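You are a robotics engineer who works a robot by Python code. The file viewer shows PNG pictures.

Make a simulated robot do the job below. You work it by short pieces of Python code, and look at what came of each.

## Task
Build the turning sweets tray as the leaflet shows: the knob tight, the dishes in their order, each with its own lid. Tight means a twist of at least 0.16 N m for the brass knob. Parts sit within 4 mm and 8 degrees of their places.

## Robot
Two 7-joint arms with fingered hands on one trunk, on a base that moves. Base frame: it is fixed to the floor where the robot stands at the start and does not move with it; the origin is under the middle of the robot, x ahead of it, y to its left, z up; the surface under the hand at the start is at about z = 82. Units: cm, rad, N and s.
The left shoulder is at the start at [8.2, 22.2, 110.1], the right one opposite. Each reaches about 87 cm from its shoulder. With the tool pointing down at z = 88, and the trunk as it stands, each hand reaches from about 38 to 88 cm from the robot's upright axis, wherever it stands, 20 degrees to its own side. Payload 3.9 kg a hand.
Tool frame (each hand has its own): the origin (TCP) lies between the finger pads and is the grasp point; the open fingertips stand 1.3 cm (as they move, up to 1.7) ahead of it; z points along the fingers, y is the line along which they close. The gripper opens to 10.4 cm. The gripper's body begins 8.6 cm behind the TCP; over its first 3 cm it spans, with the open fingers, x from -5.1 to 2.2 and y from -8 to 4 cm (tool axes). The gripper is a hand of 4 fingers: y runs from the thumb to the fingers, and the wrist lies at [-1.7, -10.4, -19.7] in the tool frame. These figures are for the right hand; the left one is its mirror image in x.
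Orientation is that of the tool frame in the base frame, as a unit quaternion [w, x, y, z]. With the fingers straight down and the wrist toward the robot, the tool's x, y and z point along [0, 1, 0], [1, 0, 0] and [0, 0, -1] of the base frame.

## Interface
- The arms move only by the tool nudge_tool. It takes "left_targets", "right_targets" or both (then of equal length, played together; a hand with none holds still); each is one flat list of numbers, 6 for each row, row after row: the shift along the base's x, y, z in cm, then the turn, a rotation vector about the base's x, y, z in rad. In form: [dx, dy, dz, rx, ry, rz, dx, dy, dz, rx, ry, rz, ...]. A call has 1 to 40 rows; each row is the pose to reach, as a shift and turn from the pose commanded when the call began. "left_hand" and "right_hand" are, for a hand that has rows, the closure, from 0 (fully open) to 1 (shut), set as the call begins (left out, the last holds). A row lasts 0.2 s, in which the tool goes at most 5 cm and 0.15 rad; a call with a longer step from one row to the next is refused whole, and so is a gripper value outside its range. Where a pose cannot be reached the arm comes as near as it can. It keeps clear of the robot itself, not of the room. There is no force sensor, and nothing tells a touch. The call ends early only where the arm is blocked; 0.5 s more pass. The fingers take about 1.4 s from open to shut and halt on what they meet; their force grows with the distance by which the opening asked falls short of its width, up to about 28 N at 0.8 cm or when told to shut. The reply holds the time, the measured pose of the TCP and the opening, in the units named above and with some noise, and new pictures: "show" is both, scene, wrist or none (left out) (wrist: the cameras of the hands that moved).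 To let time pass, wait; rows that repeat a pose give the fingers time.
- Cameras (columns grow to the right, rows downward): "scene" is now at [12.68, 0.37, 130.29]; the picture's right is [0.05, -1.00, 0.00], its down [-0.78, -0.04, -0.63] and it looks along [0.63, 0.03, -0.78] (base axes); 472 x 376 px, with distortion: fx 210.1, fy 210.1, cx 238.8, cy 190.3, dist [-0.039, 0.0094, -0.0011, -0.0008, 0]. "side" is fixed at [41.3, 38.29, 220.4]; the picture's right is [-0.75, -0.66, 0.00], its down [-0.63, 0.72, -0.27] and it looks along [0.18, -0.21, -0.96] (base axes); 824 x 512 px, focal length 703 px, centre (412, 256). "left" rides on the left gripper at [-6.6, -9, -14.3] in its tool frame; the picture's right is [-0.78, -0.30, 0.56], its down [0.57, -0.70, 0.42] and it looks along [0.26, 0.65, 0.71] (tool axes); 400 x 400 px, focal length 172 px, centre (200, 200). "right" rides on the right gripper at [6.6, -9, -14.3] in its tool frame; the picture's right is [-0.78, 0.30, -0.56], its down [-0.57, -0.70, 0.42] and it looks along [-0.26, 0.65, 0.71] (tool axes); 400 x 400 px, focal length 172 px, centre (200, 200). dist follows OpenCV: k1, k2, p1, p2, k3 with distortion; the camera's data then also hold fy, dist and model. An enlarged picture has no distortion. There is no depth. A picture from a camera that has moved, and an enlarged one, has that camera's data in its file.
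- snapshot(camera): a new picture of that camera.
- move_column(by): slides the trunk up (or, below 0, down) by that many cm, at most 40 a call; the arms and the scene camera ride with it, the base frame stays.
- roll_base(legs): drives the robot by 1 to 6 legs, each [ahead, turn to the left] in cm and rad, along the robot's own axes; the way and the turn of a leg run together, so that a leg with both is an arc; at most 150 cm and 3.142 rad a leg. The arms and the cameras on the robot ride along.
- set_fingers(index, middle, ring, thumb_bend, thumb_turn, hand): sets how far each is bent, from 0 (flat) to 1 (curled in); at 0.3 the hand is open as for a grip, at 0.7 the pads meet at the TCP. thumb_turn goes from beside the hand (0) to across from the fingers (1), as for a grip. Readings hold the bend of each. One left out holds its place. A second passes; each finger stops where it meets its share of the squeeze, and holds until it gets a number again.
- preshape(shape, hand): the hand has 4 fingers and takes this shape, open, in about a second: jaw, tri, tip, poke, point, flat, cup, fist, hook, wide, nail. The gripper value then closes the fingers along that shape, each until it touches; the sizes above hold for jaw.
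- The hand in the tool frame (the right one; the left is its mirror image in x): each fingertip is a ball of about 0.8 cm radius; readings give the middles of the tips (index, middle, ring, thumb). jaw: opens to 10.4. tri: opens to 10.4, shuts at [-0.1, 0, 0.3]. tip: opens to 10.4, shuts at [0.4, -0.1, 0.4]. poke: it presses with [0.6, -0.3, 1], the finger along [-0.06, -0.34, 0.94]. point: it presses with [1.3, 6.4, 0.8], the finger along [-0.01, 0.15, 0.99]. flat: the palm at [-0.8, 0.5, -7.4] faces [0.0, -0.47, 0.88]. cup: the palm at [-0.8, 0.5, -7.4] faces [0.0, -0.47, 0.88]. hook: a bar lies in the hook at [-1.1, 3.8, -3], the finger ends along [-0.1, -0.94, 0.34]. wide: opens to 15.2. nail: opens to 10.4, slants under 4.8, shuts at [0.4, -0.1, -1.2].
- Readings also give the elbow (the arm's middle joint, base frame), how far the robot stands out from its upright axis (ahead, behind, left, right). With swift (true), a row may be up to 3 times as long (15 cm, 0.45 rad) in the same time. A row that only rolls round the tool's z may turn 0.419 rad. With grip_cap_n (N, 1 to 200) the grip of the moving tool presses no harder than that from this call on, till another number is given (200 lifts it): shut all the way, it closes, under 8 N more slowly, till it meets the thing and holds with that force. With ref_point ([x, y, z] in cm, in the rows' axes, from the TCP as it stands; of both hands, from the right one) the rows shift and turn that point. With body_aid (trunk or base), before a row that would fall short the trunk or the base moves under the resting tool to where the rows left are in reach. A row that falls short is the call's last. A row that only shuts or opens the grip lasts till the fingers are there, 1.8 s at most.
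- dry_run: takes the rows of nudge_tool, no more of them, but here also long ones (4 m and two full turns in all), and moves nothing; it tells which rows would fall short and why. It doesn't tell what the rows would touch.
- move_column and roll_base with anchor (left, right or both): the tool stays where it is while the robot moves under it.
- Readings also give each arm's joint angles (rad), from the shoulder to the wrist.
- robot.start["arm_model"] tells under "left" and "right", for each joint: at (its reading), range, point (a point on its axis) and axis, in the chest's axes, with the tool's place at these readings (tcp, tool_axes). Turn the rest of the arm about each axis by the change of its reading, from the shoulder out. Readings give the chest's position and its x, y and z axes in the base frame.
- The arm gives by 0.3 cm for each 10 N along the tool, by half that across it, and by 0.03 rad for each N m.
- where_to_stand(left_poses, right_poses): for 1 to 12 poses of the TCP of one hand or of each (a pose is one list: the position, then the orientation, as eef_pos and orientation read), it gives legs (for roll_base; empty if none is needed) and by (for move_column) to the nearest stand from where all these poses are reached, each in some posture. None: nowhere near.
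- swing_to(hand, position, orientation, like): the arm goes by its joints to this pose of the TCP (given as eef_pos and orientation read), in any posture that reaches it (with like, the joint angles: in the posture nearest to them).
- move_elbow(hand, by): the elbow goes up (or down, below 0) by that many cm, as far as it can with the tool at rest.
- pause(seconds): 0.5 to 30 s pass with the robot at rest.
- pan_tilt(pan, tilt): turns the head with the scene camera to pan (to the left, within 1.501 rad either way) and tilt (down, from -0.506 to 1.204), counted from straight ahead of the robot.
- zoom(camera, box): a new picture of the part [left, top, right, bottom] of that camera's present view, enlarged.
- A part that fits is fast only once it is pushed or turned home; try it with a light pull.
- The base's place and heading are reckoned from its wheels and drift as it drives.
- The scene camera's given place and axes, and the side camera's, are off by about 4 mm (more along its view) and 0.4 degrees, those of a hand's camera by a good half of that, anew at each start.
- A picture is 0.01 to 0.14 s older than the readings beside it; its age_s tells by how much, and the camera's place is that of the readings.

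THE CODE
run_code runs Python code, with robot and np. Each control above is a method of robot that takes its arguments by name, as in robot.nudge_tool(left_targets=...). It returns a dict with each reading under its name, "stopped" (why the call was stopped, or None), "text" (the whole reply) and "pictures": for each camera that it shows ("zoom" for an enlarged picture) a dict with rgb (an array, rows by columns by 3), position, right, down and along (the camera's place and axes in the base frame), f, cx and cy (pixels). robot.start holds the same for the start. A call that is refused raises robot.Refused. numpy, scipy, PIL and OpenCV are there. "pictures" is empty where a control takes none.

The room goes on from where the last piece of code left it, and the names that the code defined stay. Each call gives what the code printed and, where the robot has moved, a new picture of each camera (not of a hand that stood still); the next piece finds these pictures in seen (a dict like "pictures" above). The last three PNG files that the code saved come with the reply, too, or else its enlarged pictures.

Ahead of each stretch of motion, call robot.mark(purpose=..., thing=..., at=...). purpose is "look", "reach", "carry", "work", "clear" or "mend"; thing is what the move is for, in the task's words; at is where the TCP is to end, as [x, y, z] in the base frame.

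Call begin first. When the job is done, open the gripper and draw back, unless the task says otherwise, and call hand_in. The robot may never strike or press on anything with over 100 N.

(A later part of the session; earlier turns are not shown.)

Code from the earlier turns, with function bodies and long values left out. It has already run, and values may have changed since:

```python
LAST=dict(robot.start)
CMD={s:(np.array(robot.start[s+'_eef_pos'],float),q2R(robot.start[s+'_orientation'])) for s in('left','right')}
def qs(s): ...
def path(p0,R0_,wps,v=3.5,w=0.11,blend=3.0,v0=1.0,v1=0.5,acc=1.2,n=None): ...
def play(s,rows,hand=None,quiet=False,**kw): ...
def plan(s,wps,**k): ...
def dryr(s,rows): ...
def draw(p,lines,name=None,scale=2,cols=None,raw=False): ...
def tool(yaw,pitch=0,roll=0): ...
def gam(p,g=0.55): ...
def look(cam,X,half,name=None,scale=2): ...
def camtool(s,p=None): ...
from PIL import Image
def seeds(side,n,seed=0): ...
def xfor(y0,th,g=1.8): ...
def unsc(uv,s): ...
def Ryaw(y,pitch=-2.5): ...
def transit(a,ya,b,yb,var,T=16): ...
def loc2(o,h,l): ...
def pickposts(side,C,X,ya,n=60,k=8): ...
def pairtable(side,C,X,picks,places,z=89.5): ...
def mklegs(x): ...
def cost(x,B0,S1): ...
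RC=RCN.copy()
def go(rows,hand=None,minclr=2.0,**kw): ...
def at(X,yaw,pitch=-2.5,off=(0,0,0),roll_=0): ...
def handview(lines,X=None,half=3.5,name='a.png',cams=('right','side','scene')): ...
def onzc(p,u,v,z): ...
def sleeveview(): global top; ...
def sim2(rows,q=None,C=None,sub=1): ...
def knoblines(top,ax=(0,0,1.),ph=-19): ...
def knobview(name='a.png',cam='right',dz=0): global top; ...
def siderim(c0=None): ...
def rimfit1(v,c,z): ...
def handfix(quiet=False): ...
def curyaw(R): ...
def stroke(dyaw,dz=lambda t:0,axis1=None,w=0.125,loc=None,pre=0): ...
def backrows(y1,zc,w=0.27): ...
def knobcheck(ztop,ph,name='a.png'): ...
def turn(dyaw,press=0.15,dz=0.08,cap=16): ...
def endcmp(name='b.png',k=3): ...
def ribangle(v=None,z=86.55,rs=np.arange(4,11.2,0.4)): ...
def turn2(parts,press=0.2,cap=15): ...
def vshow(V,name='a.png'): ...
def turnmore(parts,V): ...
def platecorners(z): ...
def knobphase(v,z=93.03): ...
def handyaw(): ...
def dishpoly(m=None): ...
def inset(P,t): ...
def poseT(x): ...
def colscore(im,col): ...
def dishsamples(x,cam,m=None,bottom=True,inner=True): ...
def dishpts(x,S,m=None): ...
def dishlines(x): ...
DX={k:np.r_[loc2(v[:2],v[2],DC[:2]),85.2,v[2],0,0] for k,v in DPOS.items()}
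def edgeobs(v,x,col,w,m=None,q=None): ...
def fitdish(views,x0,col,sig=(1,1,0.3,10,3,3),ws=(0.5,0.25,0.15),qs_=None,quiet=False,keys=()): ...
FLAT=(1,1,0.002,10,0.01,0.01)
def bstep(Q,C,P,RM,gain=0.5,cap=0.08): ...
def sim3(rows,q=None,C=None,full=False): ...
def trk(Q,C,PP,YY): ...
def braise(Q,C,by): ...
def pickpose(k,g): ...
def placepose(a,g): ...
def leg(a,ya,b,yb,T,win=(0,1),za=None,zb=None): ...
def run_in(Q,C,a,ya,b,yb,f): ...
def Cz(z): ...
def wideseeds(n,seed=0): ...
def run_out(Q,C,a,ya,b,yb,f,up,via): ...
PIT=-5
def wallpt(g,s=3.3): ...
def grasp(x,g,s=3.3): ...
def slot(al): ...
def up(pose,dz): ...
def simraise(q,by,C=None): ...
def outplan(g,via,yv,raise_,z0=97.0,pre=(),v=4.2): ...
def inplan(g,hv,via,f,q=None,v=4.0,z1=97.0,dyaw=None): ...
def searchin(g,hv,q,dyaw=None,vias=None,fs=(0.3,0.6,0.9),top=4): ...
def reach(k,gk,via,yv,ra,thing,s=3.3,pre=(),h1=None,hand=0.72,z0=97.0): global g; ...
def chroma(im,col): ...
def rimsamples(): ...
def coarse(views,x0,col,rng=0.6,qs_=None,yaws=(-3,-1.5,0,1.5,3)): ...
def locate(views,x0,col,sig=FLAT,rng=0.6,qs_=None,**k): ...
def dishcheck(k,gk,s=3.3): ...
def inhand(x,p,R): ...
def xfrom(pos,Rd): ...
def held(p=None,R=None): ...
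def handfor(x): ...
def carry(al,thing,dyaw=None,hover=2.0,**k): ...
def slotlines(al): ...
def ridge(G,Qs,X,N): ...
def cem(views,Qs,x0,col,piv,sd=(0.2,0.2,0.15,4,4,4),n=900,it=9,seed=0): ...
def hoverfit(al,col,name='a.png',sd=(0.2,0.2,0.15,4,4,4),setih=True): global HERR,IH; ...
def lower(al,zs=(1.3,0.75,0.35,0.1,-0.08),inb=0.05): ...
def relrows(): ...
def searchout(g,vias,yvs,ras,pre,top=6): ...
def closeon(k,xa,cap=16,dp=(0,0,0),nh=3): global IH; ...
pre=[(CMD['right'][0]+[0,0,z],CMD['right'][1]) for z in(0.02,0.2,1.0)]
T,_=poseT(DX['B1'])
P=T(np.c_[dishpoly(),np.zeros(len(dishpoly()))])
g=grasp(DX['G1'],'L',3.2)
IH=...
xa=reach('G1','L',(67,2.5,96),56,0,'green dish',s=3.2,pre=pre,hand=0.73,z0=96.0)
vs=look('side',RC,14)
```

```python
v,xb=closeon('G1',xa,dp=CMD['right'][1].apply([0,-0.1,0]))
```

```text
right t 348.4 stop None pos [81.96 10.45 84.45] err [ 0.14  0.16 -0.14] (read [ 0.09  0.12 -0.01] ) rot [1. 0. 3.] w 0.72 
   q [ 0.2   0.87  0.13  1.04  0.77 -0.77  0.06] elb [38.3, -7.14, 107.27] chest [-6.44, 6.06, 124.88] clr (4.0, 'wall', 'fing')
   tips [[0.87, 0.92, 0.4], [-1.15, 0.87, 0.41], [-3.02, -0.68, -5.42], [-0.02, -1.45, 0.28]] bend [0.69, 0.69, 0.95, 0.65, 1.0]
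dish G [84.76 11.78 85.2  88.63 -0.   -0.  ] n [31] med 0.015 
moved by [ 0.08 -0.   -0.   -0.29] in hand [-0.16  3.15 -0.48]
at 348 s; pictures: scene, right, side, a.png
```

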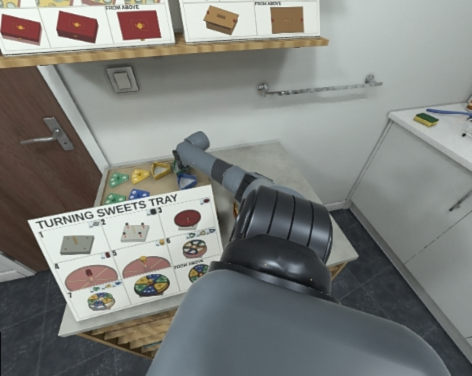

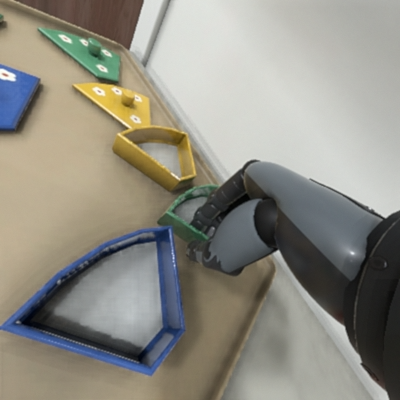

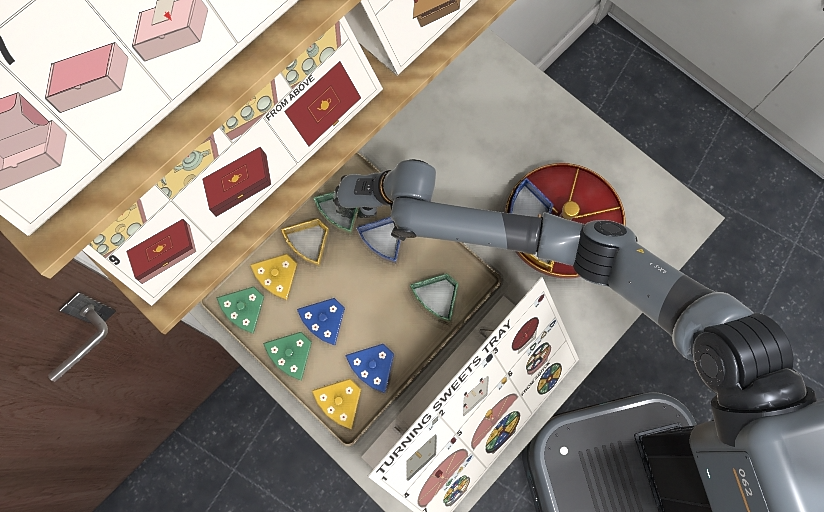

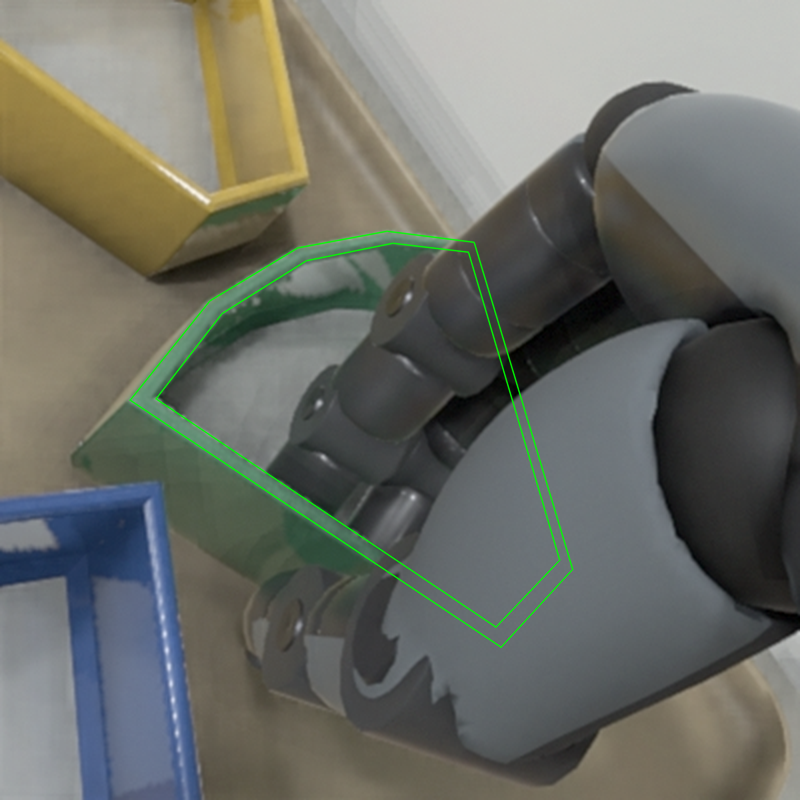

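```python
r=robot.snapshot(camera='right'); print({k:v for k,v in r.items() if k not in('pictures',)})
v=look('right',xb[:3],7.5); xc=locate([v],xb,'G',rng=0.5); print(xc[:4]-xb[:4]); draw(gam(v,.75),dishlines(xc)[:2],'a.png',scale=2);
```

```text
{'stopped': None, 'text': 'taken', 'taken': ''}
dish G [84.76 11.78 85.2  88.58 -0.    0.  ] n [31] med 0.016 
[-0.    0.   -0.   -0.06]
at 348 s; pictures: a.png
```

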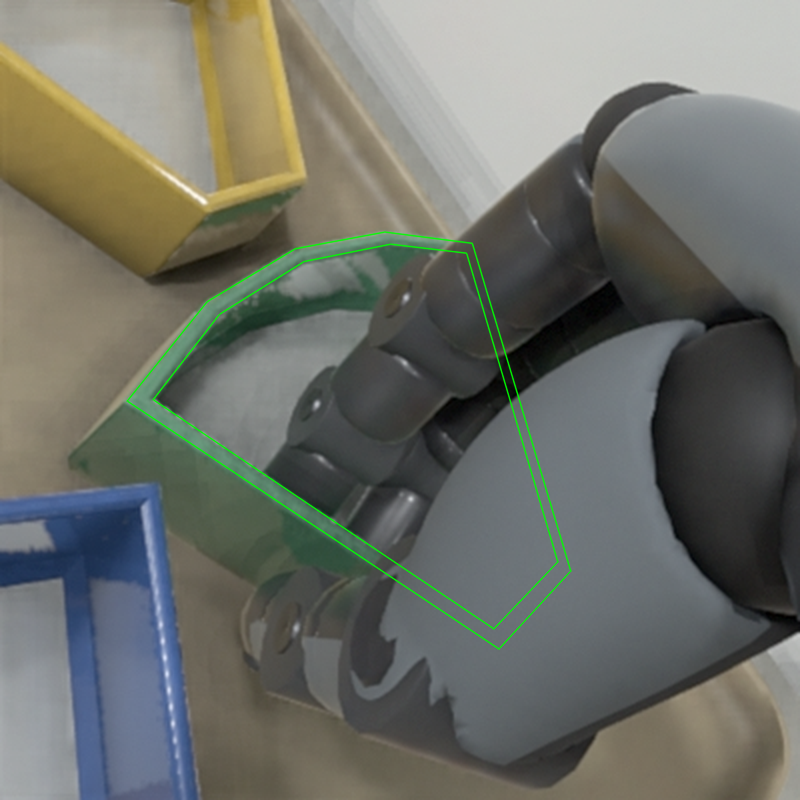

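```python
p,R=CMD['right']; play('right',[(p,R)]*2)
v=look('right',xb[:3],7.5); xc=locate([v],xb,'G',rng=0.5); print(xc[:4]-xb[:4]); IH=inhand(xc,*camtool('right',v)); draw(gam(v,.75),dishlines(xc)[:2],'a.png',scale=2);
if LAST['right_gripper_width' if 'right_gripper_width' in LAST else [k for k in LAST if k.startswith('right') and ('open' in k or 'width' in k)][0]]<0.35:
    carry(143.8,'green dish',hover=3.0,vias=[(64,-1,96),(62,-3,96),(66,-4,96)]); print('rib',ribangle()); x=hoverfit(143.8,'G')
print([k for k in LAST])
```

```text
right t 349.3 stop None pos [81.96 10.45 84.42] err [ 0.14  0.16 -0.17] (read [ 0.08  0.11 -0.03] ) rot [0. 0. 3.] w 0.0 
   q [ 0.2   0.87  0.13  1.04  0.77 -0.77  0.06] elb [38.3, -7.14, 107.27] chest [-6.44, 6.06, 124.87] clr (4.0, 'wall', 'fing')
   tips [[0.71, 0.47, 0.47], [-1.07, 0.57, 0.36], [-2.96, -0.68, -5.86], [-0.03, -0.96, 0.28]] bend [0.71, 0.71, 0.98, 0.68, 1.0]
dish G [84.78 11.7  85.2  87.54 -0.    0.  ] n [30] med 0.019 
[ 0.01 -0.08 -0.   -1.1 ]
     in (64, -1, 96) 0.6 20 {'clr': 5.7, 'k': 0, 'what': ('wall', 'fing'), 'err': 0.03, 'dq': 0.16, 'elb': [7.0, -23.0, 107.0]} [-0.87  0.19  1.09  2.19  1.61 -1.65 -1.25]
right t 353.8 stop None pos [ 41.54 -14.24  91.16] err [-0.07  0.06  0.02] (read [-0.04  0.04 -0.02] ) rot [0. 2. 0.] w 0.0 
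   q [-0.9   0.21  1.07  2.19  1.63 -1.62 -1.25] elb [6.75, -23.21, 107.4] chest [-6.44, 6.06, 124.92] clr (13.2, 'leaf', 'fing')
   tips [[0.71, 0.47, 0.47], [-1.07, 0.57, 0.36], [-2.92, -0.47, -6.45], [0.05, -0.93, 0.26]] bend [0.7, 0.71, 1.0, 0.68, 1.0]
rib 51.85934202174481
coarse [ 42.17 -10.83  91.18 142.05 -11.28  -1.67] 118.5
dish G [ 42.14 -10.93  91.28 142.03 -12.06  -2.75] n [31, 46] med 0.026 
predicted [ 42.09 -11.11  91.91 143.82   0.04   0.1 ] slot [ 42.14 -11.26  88.92 143.8    0.     0.  ] hand vs cmd [-0.05  0.16 -0.02]
['stopped', 'text', 'time', 'left_eef_pos', 'left_orientation', 'left_width', 'left_shape', 'left_bend', 'left_fingertips', 'left_joint angles', 'left_elbow', 'right_eef_pos', 'right_orientation', 'right_width', 'right_shape', 'right_bend', 'right_fingertips', 'right_joint angles', 'right_elbow', 'trunk travel left (down, up)', 'robot x, y, heading', 'stands out', 'chest position', 'chest axes', 'head pan, tilt', 'pictures', 'arm_model', "right joints allow a turn about the tool's z of", 'stopped in leg 2', "left joints allow a turn about the tool's z of", 'right hand out of reach, approached as far as the arm can']
at 354 s; pictures: scene, right, side, a.png
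```

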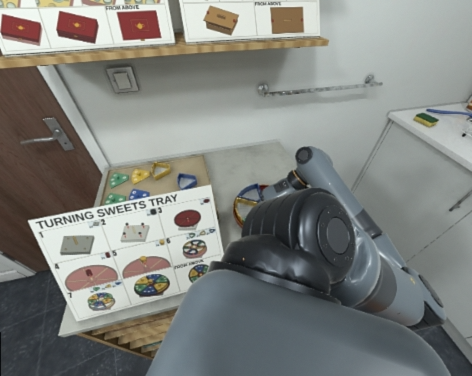

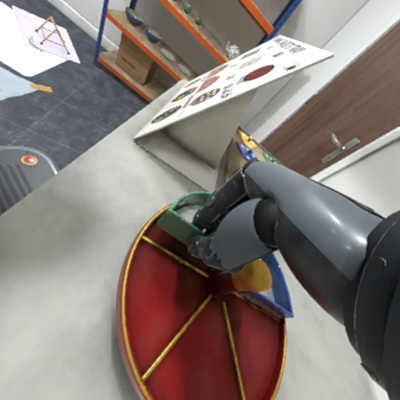

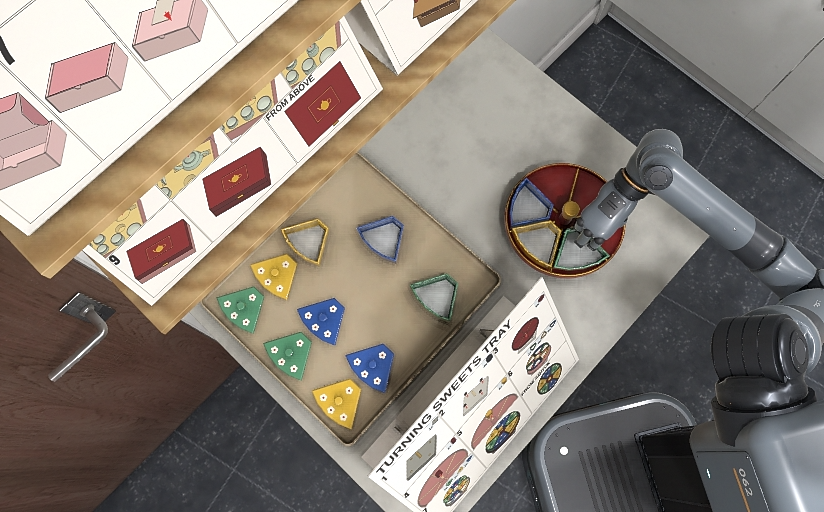

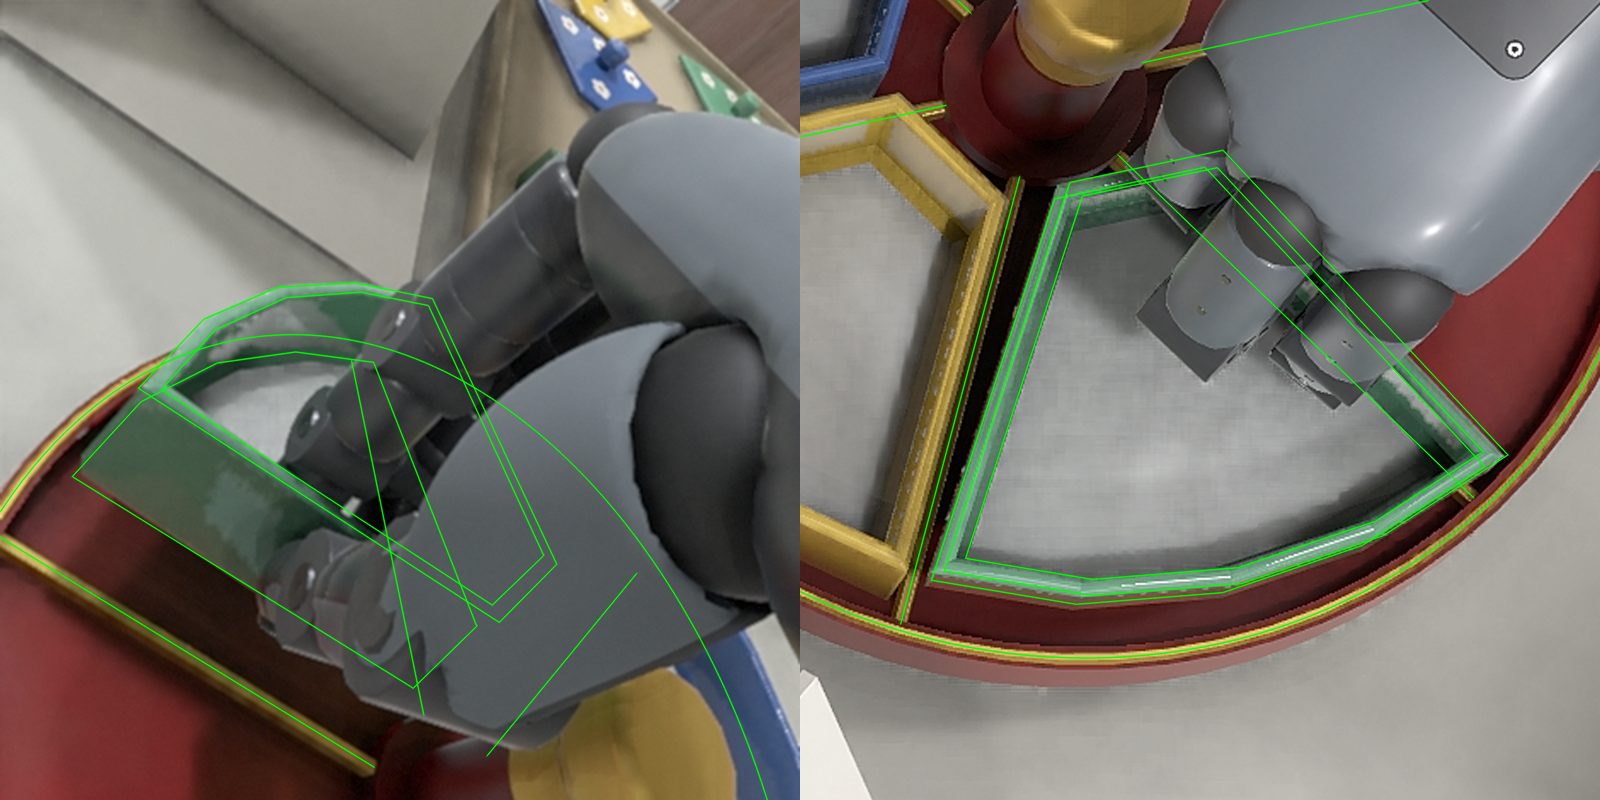

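```python
RIBA=53.85
vs=look('side',RC,14)
for al,c in((23.85,'B'),(83.85,'Y')): 
    xx=locate([vs],slot(al),c,rng=0.3); print(al,xx[:2]-slot(al)[:2],xx[3]-al)
a=handfor(slot(143.85)+[0,0,1.2,0,0,0]); rows=plan('right',[a],n=4); print(sim3(rows)); 
assert dryr('right',rows).startswith('every'); play('right',rows)
x=hoverfit(143.85,'G',sd=(0.15,0.15,0.12,2.5,2.5,2.5))
```

```text
dish B [ 55.51 -12.83  88.92  23.23  -0.    -0.  ] n [55] med 0.021 
23.85 [-0.05 -0.11] -0.6247172304152926
dish Y [49.4  -8.3  88.92 83.45 -0.   -0.  ] n [46] med 0.013 
83.85 [ 0.13 -0.19] -0.40378974943268986
(array([-0.82,  0.24,  1.1 ,  1.97,  1.8 , -1.7 , -1.37]), {'clr': 11.3, 'k': 3, 'what': ('table', 'cam'), 'err': 0.02, 'dq': 0.09, 'elb': [9.0, -23.0, 106.0]})
right t 354.9 stop None pos [ 41.54 -14.51  89.28] err [-0.14  0.05 -0.03] (read [0.06 0.05 0.03] ) rot [-2.  2.  0.] w 0.0 
   q [-0.83  0.24  1.09  1.97  1.8  -1.7  -1.37] elb [8.79, -22.67, 106.15] chest [-6.43, 6.04, 124.92] clr (14.3, 'table', 'cam')
   tips [[0.71, 0.47, 0.47], [-1.05, 0.34, 0.39], [-2.92, -0.47, -6.45], [0.05, -0.93, 0.26]] bend [0.7, 0.71, 1.0, 0.68, 1.0]
coarse [ 42.12 -11.25  89.96 144.3    0.34   2.83] 123.7
dish G [ 42.19 -11.32  89.97 144.28   0.39   3.13] n [32, 50] med 0.016 
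predicted [ 42.06 -11.22  90.09 143.85  -0.14   0.07] slot [ 42.13 -11.27  88.92 143.85   0.     0.  ] hand vs cmd [-0.07  0.05 -0.02]
at 355 s; pictures: scene, right, side, a.png
```

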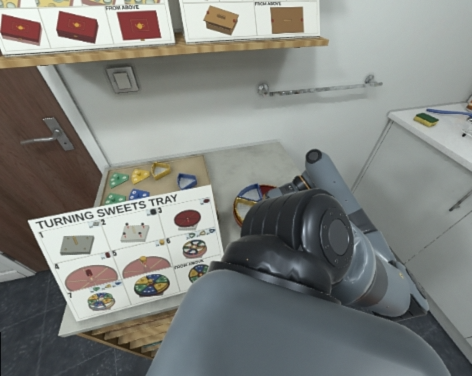

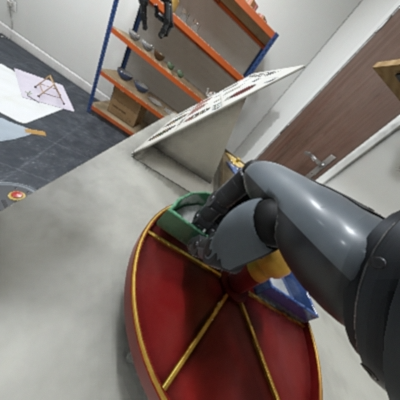

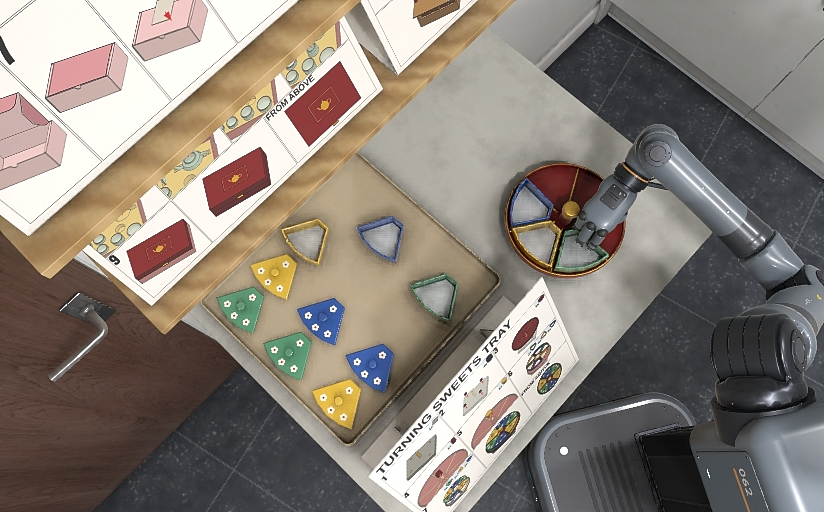

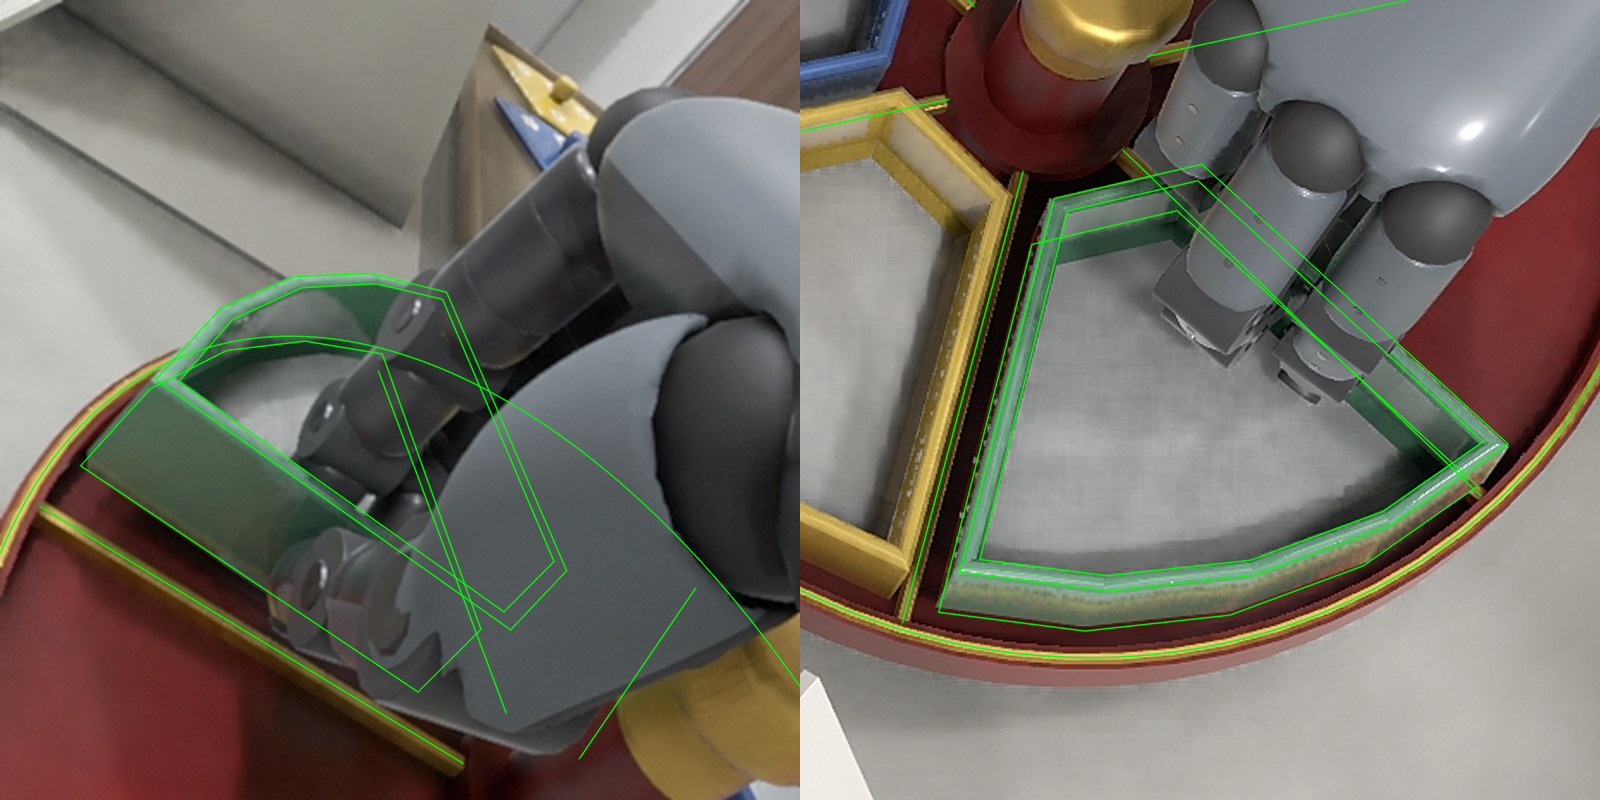

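```python
lower(143.85,zs=(0.8,0.45,0.18,0.0,-0.08),inb=0.0)
x=hoverfit(143.85,'G',sd=(0.15,0.15,0.1,2,2,2),setih=False)
g=grasp(DX['B1'],'A'); print(g[0],curyaw(g[1]))
res=searchout(g,[(58,-6,97),(62,-4,97),(66,-2,97),(70,0,97)],[86],[0,6,12],relrows(),top=8)
```

```text
right t 356.4 stop None pos [ 41.48 -14.46  88.31] err [-0.15  0.04  0.15] (read [-0.14  0.06  0.09] ) rot [ 4. -0. -1.] w 0.0 
   q [-0.83  0.2   1.09  1.98  1.77 -1.67 -1.44] elb [8.09, -22.21, 105.63] chest [-6.47, 6.06, 124.92] clr (13.0, 'table', 'cam')
   tips [[0.71, 0.47, 0.47], [-1.05, 0.34, 0.39], [-2.92, -0.47, -6.45], [-0.01, -0.99, 0.25]] bend [0.7, 0.71, 1.0, 0.68, 1.0]
coarse [ 42.01 -11.19  89.02 143.37   0.87   0.07] 126.2
dish G [ 42.09 -11.23  89.03 143.35   0.61   0.44] n [31, 49] med 0.011 
predicted [ 41.98 -11.2   88.99 143.82   0.24  -0.03] slot [ 42.13 -11.27  88.92 143.85   0.     0.  ] hand vs cmd [-0.15  0.07  0.13]
[73.77 14.05 84.79] 89.60305502770495
5.3 (70, 0, 97) 86 12 7.7 [36.0, -18.0, 112.0] {'clr': 5.3, 'k': 9, 'what': ('leaf', 'elb'), 'err': 0.02, 'dq': 0.2, 'elb': [43.0, -6.0, 114.0]} [ 0.4   1.12 -0.25  0.79  1.9  -1.13 -1.32]
5.2 (66, -2, 97) 86 12 9.7 [32.0, -20.0, 110.0] {'clr': 5.2, 'k': 10, 'what': ('leaf', 'elb'), 'err': 0.02, 'dq': 0.24, 'elb': [43.0, -6.0, 114.0]} [ 0.39  1.11 -0.22  0.79  1.87 -1.14 -1.32]
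5.0 (62, -4, 97) 86 12 10.0 [29.0, -23.0, 109.0] {'clr': 5.0, 'k': 11, 'what': ('leaf', 'elb'), 'err': 0.02, 'dq': 0.24, 'elb': [43.0, -6.0, 114.0]} [ 0.38  1.1  -0.19  0.79  1.84 -1.15 -1.31]
4.6 (58, -6, 97) 86 12 10.0 [25.0, -24.0, 109.0] {'clr': 4.6, 'k': 12, 'what': ('leaf', 'elb'), 'err': 0.02, 'dq': 0.22, 'elb': [42.0, -6.0, 113.0]} [ 0.38  1.07 -0.13  0.8   1.78 -1.17 -1.31]
4.2 (70, 0, 97) 86 6 7.7 [36.0, -18.0, 112.0] {'clr': 4.2, 'k': 9, 'what': ('leaf', 'elb'), 'err': 0.03, 'dq': 0.16, 'elb': [42.0, -6.0, 113.0]} [ 0.37  1.04 -0.05  0.8   1.7  -1.19 -1.3 ]
4.0 (66, -2, 97) 86 6 9.7 [32.0, -20.0, 110.0] {'clr': 4.0, 'k': 10, 'what': ('leaf', 'elb'), 'err': 0.03, 'dq': 0.18, 'elb': [42.0, -6.0, 112.0]} [ 0.37  1.03 -0.03  0.8   1.68 -1.2  -1.3 ]
3.9 (62, -4, 97) 86 6 10.0 [29.0, -23.0, 109.0] {'clr': 3.9, 'k': 11, 'what': ('leaf', 'elb'), 'err': 0.03, 'dq': 0.18, 'elb': [42.0, -6.0, 112.0]} [ 0.37  1.02 -0.01  0.8   1.66 -1.21 -1.3 ]
3.8 (58, -6, 97) 86 6 10.0 [25.0, -24.0, 109.0] {'clr': 3.8, 'k': 12, 'what': ('leaf', 'elb'), 'err': 0.02, 'dq': 0.18, 'elb': [42.0, -6.0, 112.0]} [ 0.37  1.01  0.    0.8   1.64 -1.22 -1.3 ]
at 356 s; pictures: scene, right, side, a.png
```

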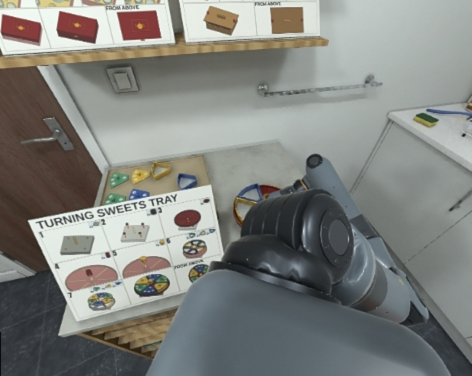

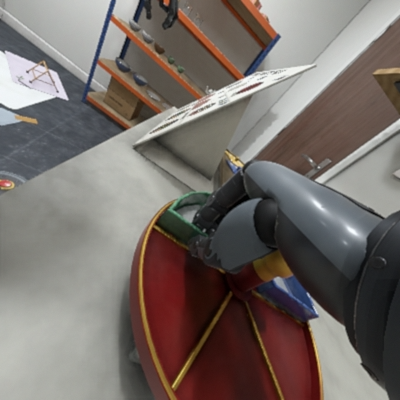

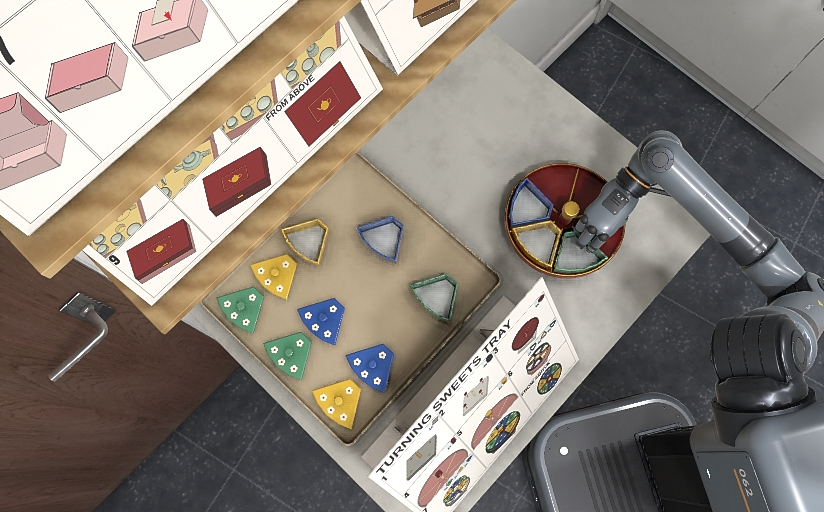

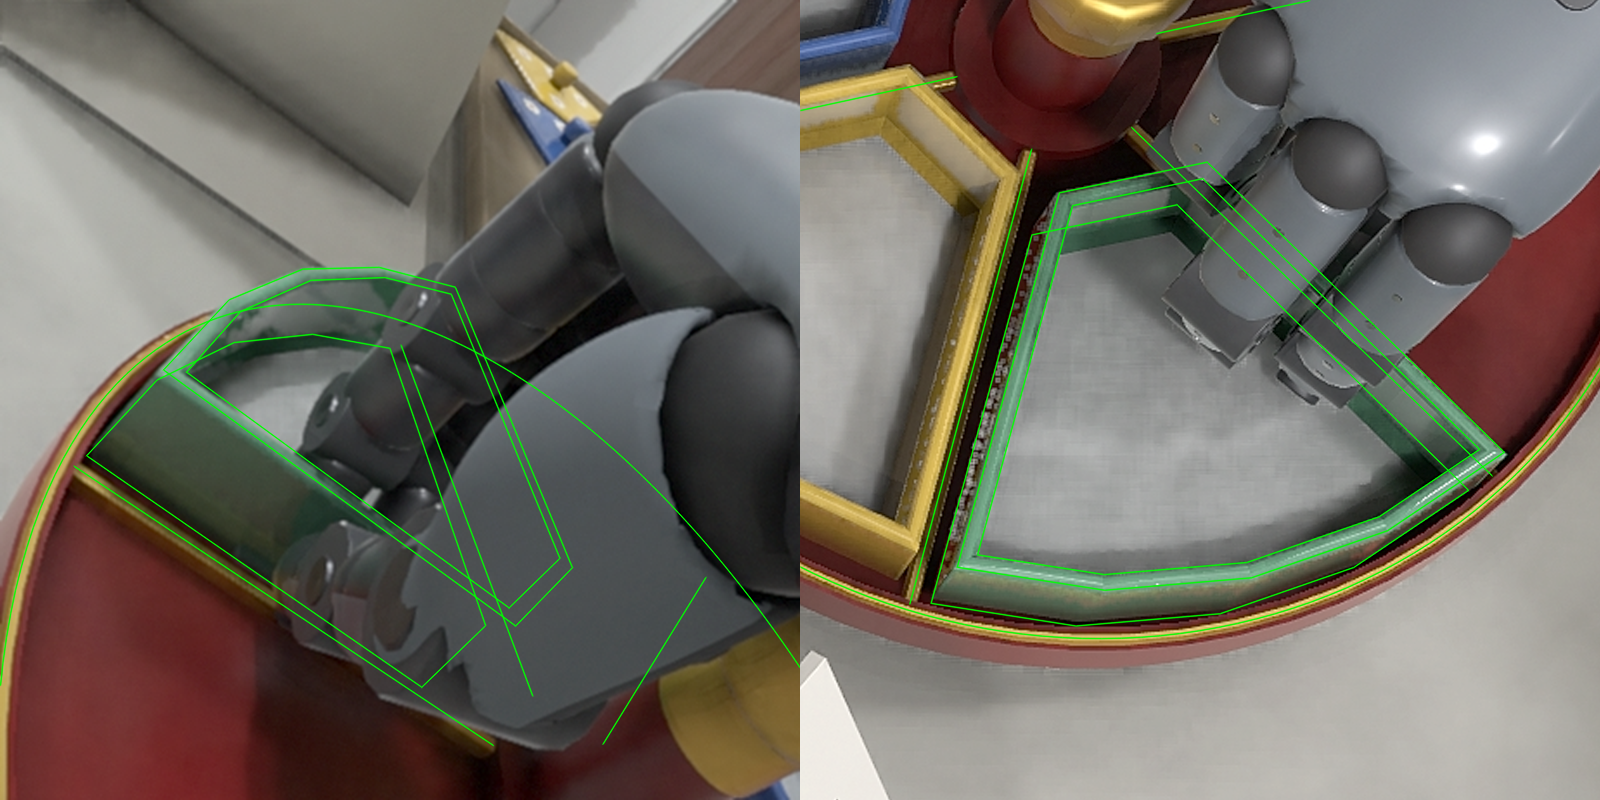

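```python
for r in res:
    if r[3]==0: print(*r)
IH_=IH; IH=inhand(DX['B1'],*g); hv=handfor(slot(203.85)+[0,0,3,0,0,0]); print(hv[0],curyaw(hv[1]))
for via,ra in [((70,0,97),0),((66,-2,97),6),((66,-2,97),12)]:
    r1,r2,q,i1,i2=outplan(g,via,86,ra,pre=relrows()); print(via,ra,len(r1),len(r2),i1,i2)
    rows=searchin(g,hv,q,top=2,vias=[(60,0,96),(64,-4,96),(60,-10,96),(56,-4,96),(66,-14,96)]); q2,_=sim3(rows,q)
    # turning the platter by -120 with the dish in hand
    rs=[handfor(slot(203.85-d)) for d in np.linspace(0,120,21)]; print('   turn',sim3(rs,q2))
IH=IH_
```

```text
2.3 (62, -4, 97) 86 0 2.3 [41.0, -4.0, 111.0] {'clr': 2.3, 'k': 21, 'what': ('leaf', 'elb'), 'err': 0.02, 'dq': 0.15, 'elb': [41.0, -4.0, 111.0]} [ 0.38  0.92  0.2   0.8   1.44 -1.3  -1.3 ]
2.3 (66, -2, 97) 86 0 2.3 [41.0, -4.0, 111.0] {'clr': 2.3, 'k': 21, 'what': ('leaf', 'elb'), 'err': 0.02, 'dq': 0.14, 'elb': [41.0, -4.0, 111.0]} [ 0.38  0.92  0.19  0.8   1.44 -1.29 -1.3 ]
2.3 (70, 0, 97) 86 0 2.3 [41.0, -4.0, 111.0] {'clr': 2.3, 'k': 22, 'what': ('leaf', 'elb'), 'err': 0.02, 'dq': 0.15, 'elb': [41.0, -4.0, 111.0]} [ 0.38  0.92  0.19  0.8   1.44 -1.29 -1.3 ]
2.2 (58, -6, 97) 86 0 2.2 [41.0, -4.0, 111.0] {'clr': 2.2, 'k': 21, 'what': ('leaf', 'elb'), 'err': 0.02, 'dq': 0.15, 'elb': [41.0, -4.0, 111.0]} [ 0.38  0.92  0.2   0.8   1.43 -1.3  -1.3 ]
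[ 38.16 -20.57  91.51] -156.14999671547935
(70, 0, 97) 0 23 0 {'clr': 2.3, 'k': 22, 'what': ('leaf', 'elb'), 'err': 0.02, 'dq': 0.15, 'elb': [41.0, -4.0, 111.0]} {'clr': 2.3, 'k': 22, 'what': ('leaf', 'elb'), 'err': 0.02, 'dq': 0.15, 'elb': [41.0, -4.0, 111.0]}
     in (64, -4, 96) 0.9 29 {'clr': 2.9, 'k': 0, 'what': ('leaf', 'elb'), 'err': 0.03, 'dq': 0.23, 'elb': [31.0, -21.0, 140.0]} [ 0.85  2.37 -1.93  2.24  1.96 -1.26 -2.9 ]
     in (60, 0, 96) 0.9 29 {'clr': 2.9, 'k': 0, 'what': ('leaf', 'elb'), 'err': 0.03, 'dq': 0.25, 'elb': [31.0, -21.0, 140.0]} [ 0.84  2.36 -1.91  2.24  1.96 -1.25 -2.91]
   turn (array([ 1.47,  2.46, -2.33,  1.98,  2.7 , -0.6 , -1.69]), {'clr': 6.4, 'k': 12, 'what': ('leaf', 'fing'), 'err': 0.04, 'dq': 0.11, 'elb': [28.0, -25.0, 134.0]})
(66, -2, 97) 6 16 11 {'clr': 9.7, 'k': 15, 'what': ('shelf', 'wrist'), 'err': 0.02, 'dq': 0.11, 'elb': [32.0, -20.0, 110.0]} {'clr': 4.0, 'k': 10, 'what': ('leaf', 'elb'), 'err': 0.03, 'dq': 0.18, 'elb': [42.0, -6.0, 112.0]}
     in (64, -4, 96) 0.9 29 {'clr': 4.7, 'k': 0, 'what': ('leaf', 'elb'), 'err': 0.03, 'dq': 0.21, 'elb': [31.0, -21.0, 140.0]} [ 0.85  2.37 -1.93  2.24  1.96 -1.26 -2.9 ]
     in (60, 0, 96) 0.9 29 {'clr': 4.7, 'k': 0, 'what': ('leaf', 'elb'), 'err': 0.03, 'dq': 0.24, 'elb': [31.0, -21.0, 140.0]} [ 0.84  2.36 -1.91  2.24  1.96 -1.25 -2.91]
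   turn (array([ 1.47,  2.46, -2.33,  1.98,  2.7 , -0.6 , -1.69]), {'clr': 6.4, 'k': 12, 'what': ('leaf', 'fing'), 'err': 0.04, 'dq': 0.11, 'elb': [28.0, -25.0, 134.0]})
(66, -2, 97) 12 16 11 {'clr': 9.7, 'k': 15, 'what': ('shelf', 'wrist'), 'err': 0.02, 'dq': 0.11, 'elb': [32.0, -20.0, 110.0]} {'clr': 5.2, 'k': 10, 'what': ('leaf', 'elb'), 'err': 0.02, 'dq': 0.24, 'elb': [43.0, -6.0, 114.0]}
     in (60, 0, 96) 0.9 29 {'clr': 6.0, 'k': 0, 'what': ('leaf', 'elb'), 'err': 0.03, 'dq': 0.21, 'elb': [31.0, -21.0, 140.0]} [ 0.84  2.36 -1.91  2.24  1.96 -1.25 -2.91]
     in (64, -4, 96) 0.9 29 {'clr': 6.0, 'k': 0, 'what': ('leaf', 'elb'), 'err': 0.03, 'dq': 0.21, 'elb': [31.0, -21.0, 140.0]} [ 0.85  2.37 -1.93  2.24  1.96 -1.26 -2.9 ]
   turn (array([ 1.47,  2.46, -2.33,  1.98,  2.7 , -0.6 , -1.69]), {'clr': 6.4, 'k': 12, 'what': ('leaf', 'fing'), 'err': 0.03, 'dq': 0.11, 'elb': [28.0, -25.0, 134.0]})
at 356 s; pictures: none, as the robot has not moved
```

```python
def outq(s,q,g,via,yv,ra=0,z0=97.0,v=4.2):
    r0=[up(s,z) for z in(0,0.1,0.9)]; s=r0[-1]
    if ra:
        r1=r0+path(*s,[(np.r_[s[0][:2],z0],s[1]),(np.array(via,float),tool(yv,PIT))],v=v,w=0.13); r2=path(*r1[-1],[up(g,5.5),g],v=v,w=0.13)
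        q,i1=sim3(r1,q); q=simraise(q,ra); q,i2=sim3(r2,q); i2['clr']=min(i1['clr'],i2['clr']); i2['dq']=max(i1['dq'],i2['dq']); return r1+r2,q,i2
    r1=r0+path(*s,[(np.r_[s[0][:2],z0],s[1]),(np.array(via,float),tool(yv,PIT)),up(g,5.5),g],v=v,w=0.13); q,i1=sim3(r1,q); return r1,q,i1
IH_=IH; IH=inhand(DX['B1'],*g); s1=handfor(slot(83.85)); q1=np.array([1.47,2.46,-2.33,1.98,2.7,-0.6,-1.69])
gY=grasp(DX['Y1'],'L',3.3); best=[]
for via in [(62,-4,97),(70,2,96),(76,8,95),(80,12,95)]:
    for yv in (30,55,80):
        r,q,i=outq(s1,q1,gY,via,yv); best.append((i['clr']-5*(i['err']>0.1),via,yv,len(r),i,q))
best.sort(key=lambda r:-r[0])
for b in best[:3]: print(*b)
q2=best[0][-1]; IH=inhand(DX['Y1'],*gY); hv=handfor(slot(143.85)+[0,0,3,0,0,0]); rows=searchin(gY,hv,q2,top=2,vias=[(60,0,96),(64,-4,96),(68,-8,96),(66,-14,96),(72,0,96)]); s2=handfor(slot(143.85)); q3,_=sim3(rows+[s2],q2)
gG=grasp(DX['G2'],'A'); best=[]
for via in [(56,-4,97),(60,0,97),(64,-3,100)]:
    for ra in (0,6,12):
        r,q,i=outq(s2,q3,gG,via,86,ra); best.append((i['clr']-5*(i['err']>0.1),via,ra,len(r),i,q))
best.sort(key=lambda r:-r[0])
for b in best[:9]: print(*b)
IH=IH_
```

```text
8.0 (62, -4, 97) 80 22 {'clr': 8.0, 'k': 5, 'what': ('leaf', 'fing'), 'err': 0.07, 'dq': 0.3, 'elb': [45.0, 6.0, 125.0]} [ 1.31  1.09 -2.4   0.88  2.51 -0.07  0.14]
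8.0 (76, 8, 95) 55 22 {'clr': 8.0, 'k': 5, 'what': ('leaf', 'fing'), 'err': 0.03, 'dq': 0.33, 'elb': [45.0, 6.0, 125.0]} [ 1.31  1.09 -2.4   0.88  2.5  -0.06  0.15]
7.9 (80, 12, 95) 55 23 {'clr': 7.9, 'k': 5, 'what': ('leaf', 'fing'), 'err': 0.03, 'dq': 0.27, 'elb': [45.0, 6.0, 125.0]} [ 1.31  1.09 -2.4   0.87  2.52 -0.07  0.13]
     in (72, 0, 96) 0.9 23 {'clr': 7.6, 'k': 9, 'what': ('shelf', 'wrist'), 'err': 0.06, 'dq': 0.72, 'elb': [7.0, -23.0, 107.0]} [-0.9   0.2   1.08  2.2   1.63 -1.61 -1.24]
     in (60, 0, 96) 0.9 21 {'clr': 9.7, 'k': 0, 'what': ('wall', 'fing'), 'err': 14.35, 'dq': 0.38, 'elb': [26.0, -25.0, 137.0]} [ 1.21  2.55 -2.26  1.95  2.84 -0.79 -1.93]
4.4 (64, -3, 100) 12 28 {'clr': 4.4, 'k': 11, 'what': ('leaf', 'fore'), 'err': 0.02, 'dq': 0.14, 'elb': [38.0, -20.0, 119.0]} [-0.34  1.37 -0.08  1.78  1.84 -0.61 -0.8 ]
4.0 (60, 0, 97) 12 25 {'clr': 4.0, 'k': 9, 'what': ('leaf', 'fore'), 'err': 0.02, 'dq': 0.14, 'elb': [36.0, -20.0, 116.0]} [-0.36  1.23  0.02  1.79  1.69 -0.72 -0.76]
3.6 (56, -4, 97) 12 25 {'clr': 3.6, 'k': 9, 'what': ('leaf', 'fore'), 'err': 0.03, 'dq': 0.13, 'elb': [35.0, -20.0, 113.0]} [-0.35  1.13  0.09  1.79  1.6  -0.81 -0.75]
3.3 (64, -3, 100) 6 28 {'clr': 3.3, 'k': 9, 'what': ('leaf', 'fore'), 'err': 0.02, 'dq': 0.11, 'elb': [34.0, -20.0, 111.0]} [-0.33  1.03  0.14  1.79  1.51 -0.9  -0.75]
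3.0 (60, 0, 97) 6 25 {'clr': 3.0, 'k': 7, 'what': ('leaf', 'fore'), 'err': 0.02, 'dq': 0.12, 'elb': [32.0, -19.0, 109.0]} [-0.31  0.94  0.19  1.79  1.44 -0.98 -0.76]
2.9 (56, -4, 97) 6 25 {'clr': 2.9, 'k': 8, 'what': ('leaf', 'fore'), 'err': 0.02, 'dq': 0.12, 'elb': [32.0, -19.0, 108.0]} [-0.31  0.92  0.2   1.79  1.43 -0.99 -0.77]
1.9 (64, -3, 100) 0 22 {'clr': 1.9, 'k': 18, 'what': ('leaf', 'fore'), 'err': 0.03, 'dq': 0.12, 'elb': [30.0, -15.0, 103.0]} [-0.24  0.69  0.33  1.79  1.26 -1.19 -0.82]
1.7 (56, -4, 97) 0 20 {'clr': 1.7, 'k': 16, 'what': ('leaf', 'fore'), 'err': 0.03, 'dq': 0.11, 'elb': [29.0, -14.0, 102.0]} [-0.21  0.64  0.36  1.79  1.22 -1.24 -0.83]
1.7 (60, 0, 97) 0 21 {'clr': 1.7, 'k': 17, 'what': ('leaf', 'fore'), 'err': 0.02, 'dq': 0.1, 'elb': [29.0, -15.0, 103.0]} [-0.22  0.65  0.35  1.79  1.23 -1.23 -0.83]
at 356 s; pictures: none, as the robot has not moved
```

```python
IH_=IH
gB=grasp(DX['B1'],'L',3.6); s0=CMD['right']; q0=qs('right')
for via,yv in [((58,-3,97),55),((62,1,97),55)]:
    r,q,i=outq(s0,q0,gB,via,yv); print('out B1 L',len(r),i,q)
IH=inhand(DX['B1'],*gB); hv=handfor(slot(203.85)+[0,0,3,0,0,0]); print(hv[0],curyaw(hv[1]))
rows=searchin(gB,hv,q,top=2,vias=[(60,0,96),(60,-8,96),(56,-12,97),(66,-14,96)]); q1,_=sim3(rows,q)
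for turn in (60,80,95):
    IH=inhand(DX['B1'],*gB); rs=[handfor(slot(203.85-d)) for d in np.linspace(0,turn,int(turn/6)+1)]; q2,i=sim3(rs,q1); print('turn',turn,i,q2); best=[]
    for via in [(70,2,96),(76,8,95),(80,14,95)]:
        for ra in (0,8,14):
            r,q,i=outq(rs[-1],q2,gY,via,35,ra); best.append((i['clr']-5*(i['err']>0.1),via,ra,len(r),i,q))
    best.sort(key=lambda r:-r[0])
    for b in best[:2]: print('  ',*b)
    IH=inhand(DX['Y1'],*gY); hv=handfor(slot(263.85-turn)+[0,0,3,0,0,0]); rows=searchin(gY,hv,best[0][-1],top=1,vias=[(60,0,96),(64,-4,96),(68,-8,96),(66,-14,96),(72,0,96)])
IH=IH_
```

```text
out B1 L 20 {'clr': 3.2, 'k': 15, 'what': ('leaf', 'fore'), 'err': 0.03, 'dq': 0.19, 'elb': [29.0, -12.0, 101.0]} [-0.14  0.59  0.37  1.61  0.5  -0.95  0.15]
out B1 L 21 {'clr': 3.4, 'k': 16, 'what': ('leaf', 'fore'), 'err': 0.02, 'dq': 0.17, 'elb': [29.0, -13.0, 102.0]} [-0.15  0.61  0.35  1.62  0.51 -0.94  0.17]
[ 43.57 -21.38  91.31] 143.76981673819301
     in (60, -8, 96) 0.6 23 {'clr': 3.4, 'k': 2, 'what': ('leaf', 'fore'), 'err': 0.02, 'dq': 0.18, 'elb': [20.0, -30.0, 118.0]} [-1.04  0.84  0.86  1.76  1.89 -1.89 -2.13]
     in (56, -12, 97) 0.3 25 {'clr': 3.4, 'k': 2, 'what': ('leaf', 'fore'), 'err': 0.02, 'dq': 0.16, 'elb': [20.0, -30.0, 118.0]} [-1.04  0.84  0.86  1.76  1.89 -1.89 -2.13]
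turn 60 {'clr': 11.6, 'k': 10, 'what': ('leaf', 'fing'), 'err': 0.03, 'dq': 0.09, 'elb': [6.0, -23.0, 107.0]} [-0.9   0.18  1.01  2.15  1.58 -1.56 -1.3 ]
   2.7 (80, 14, 95) 14 29 {'clr': 2.7, 'k': 7, 'what': ('leaf', 'elb'), 'err': 0.01, 'dq': 0.12, 'elb': [43.0, -4.0, 113.0]} [ 0.48  1.07 -0.62  0.93  0.96 -0.55  0.48]
   1.4 (76, 8, 95) 14 30 {'clr': 1.4, 'k': 9, 'what': ('leaf', 'elb'), 'err': 0.01, 'dq': 0.17, 'elb': [42.0, -3.0, 111.0]} [ 0.44  0.99 -0.42  0.91  0.87 -0.62  0.38]
     in (60, 0, 96) 0.9 28 {'clr': 3.4, 'k': 0, 'what': ('leaf', 'elb'), 'err': 0.02, 'dq': 0.27, 'elb': [20.0, -30.0, 118.0]} [-1.04  0.85  0.86  1.76  1.89 -1.88 -2.12]
turn 80 {'clr': 11.5, 'k': 10, 'what': ('leaf', 'fing'), 'err': 0.03, 'dq': 0.15, 'elb': [3.0, -25.0, 111.0]} [-1.1   0.19  0.84  2.3   1.52 -1.14 -0.99]
   3.0 (80, 14, 95) 14 29 {'clr': 3.0, 'k': 7, 'what': ('leaf', 'elb'), 'err': 0.01, 'dq': 0.13, 'elb': [43.0, -4.0, 114.0]} [ 0.49  1.09 -0.68  0.94  0.99 -0.53  0.51]
   1.7 (76, 8, 95) 14 29 {'clr': 1.7, 'k': 9, 'what': ('leaf', 'elb'), 'err': 0.01, 'dq': 0.17, 'elb': [42.0, -3.0, 112.0]} [ 0.45  1.   -0.46  0.92  0.89 -0.6   0.4 ]
     in (60, 0, 96) 0.9 26 {'clr': 3.8, 'k': 0, 'what': ('leaf', 'elb'), 'err': 0.03, 'dq': 0.3, 'elb': [15.0, -29.0, 114.0]} [-1.    0.62  0.96  1.88  1.86 -1.83 -1.82]
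turn 95 {'clr': 11.3, 'k': 10, 'what': ('leaf', 'fing'), 'err': 0.58, 'dq': 0.16, 'elb': [3.0, -25.0, 112.0]} [-1.13  0.19  0.73  2.37  1.28 -0.93 -0.64]
   3.5 (80, 14, 95) 14 28 {'clr': 3.5, 'k': 7, 'what': ('leaf', 'elb'), 'err': 0.01, 'dq': 0.14, 'elb': [43.0, -4.0, 114.0]} [ 0.51  1.12 -0.75  0.94  1.02 -0.5   0.54]
   1.9 (70, 2, 96) 14 29 {'clr': 1.9, 'k': 11, 'what': ('leaf', 'elb'), 'err': 0.01, 'dq': 0.25, 'elb': [42.0, -4.0, 112.0]} [ 0.45  1.02 -0.48  0.92  0.9  -0.59  0.41]
     in (64, -4, 96) 0.3 23 {'clr': 4.2, 'k': 0, 'what': ('wall', 'fing'), 'err': 0.02, 'dq': 0.22, 'elb': [36.0, -15.0, 141.0]} [-0.14  2.24 -1.72  1.93  0.57  1.14 -0.06]
at 356 s; pictures: none, as the robot has not moved
```

```python
pre=[(CMD['right'][0]+[0,0,z],CMD['right'][1]) for z in(0.03,0.25,1.0)]
xa=reach('B1','L',(60,0,97),55,0,'blue dish',s=3.3,pre=pre,hand=0.73,z0=97.0)
vs=look('side',RC,14); Image.fromarray(vs['rgb']).save('b.png')
```

```text
dish B [73.9  10.56 85.2  89.7  -0.    0.  ] n [63] med 0.01 
{'clr': 3.5, 'k': 15, 'what': ('leaf', 'fore'), 'err': 0.03, 'dq': 0.18, 'elb': [29.0, -12.0, 102.0]} {'clr': 3.5, 'k': 15, 'what': ('leaf', 'fore'), 'err': 0.03, 'dq': 0.18, 'elb': [29.0, -12.0, 102.0]}
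right t 361.8 stop None pos [70.8   9.31 84.59] err [-0.17  0.12 -0.  ] (read [-0.05  0.12  0.05] ) rot [ 0. -0. -0.] w 2.61 
   q [-0.15  0.59  0.37  1.61  0.51 -0.95  0.15] elb [28.64, -12.07, 101.7] chest [-6.42, 6.21, 125.09] clr (3.9, 'leaf', 'fore')
   tips [[0.91, 2.18, 0.4], [-1.15, 2.29, 0.44], [-3.01, -0.72, -5.43], [0.13, -2.23, 0.3]] bend [0.59, 0.59, 0.95, 0.6, 1.0]
dish B [73.61 10.56 85.2  90.19 -0.    0.  ] n [29] med 0.006 
wall minus hand (tool axes) [-0.07 -0.17 -0.02] yaw 0.5
at 362 s; pictures: scene, right, side, a.png, b.png
```

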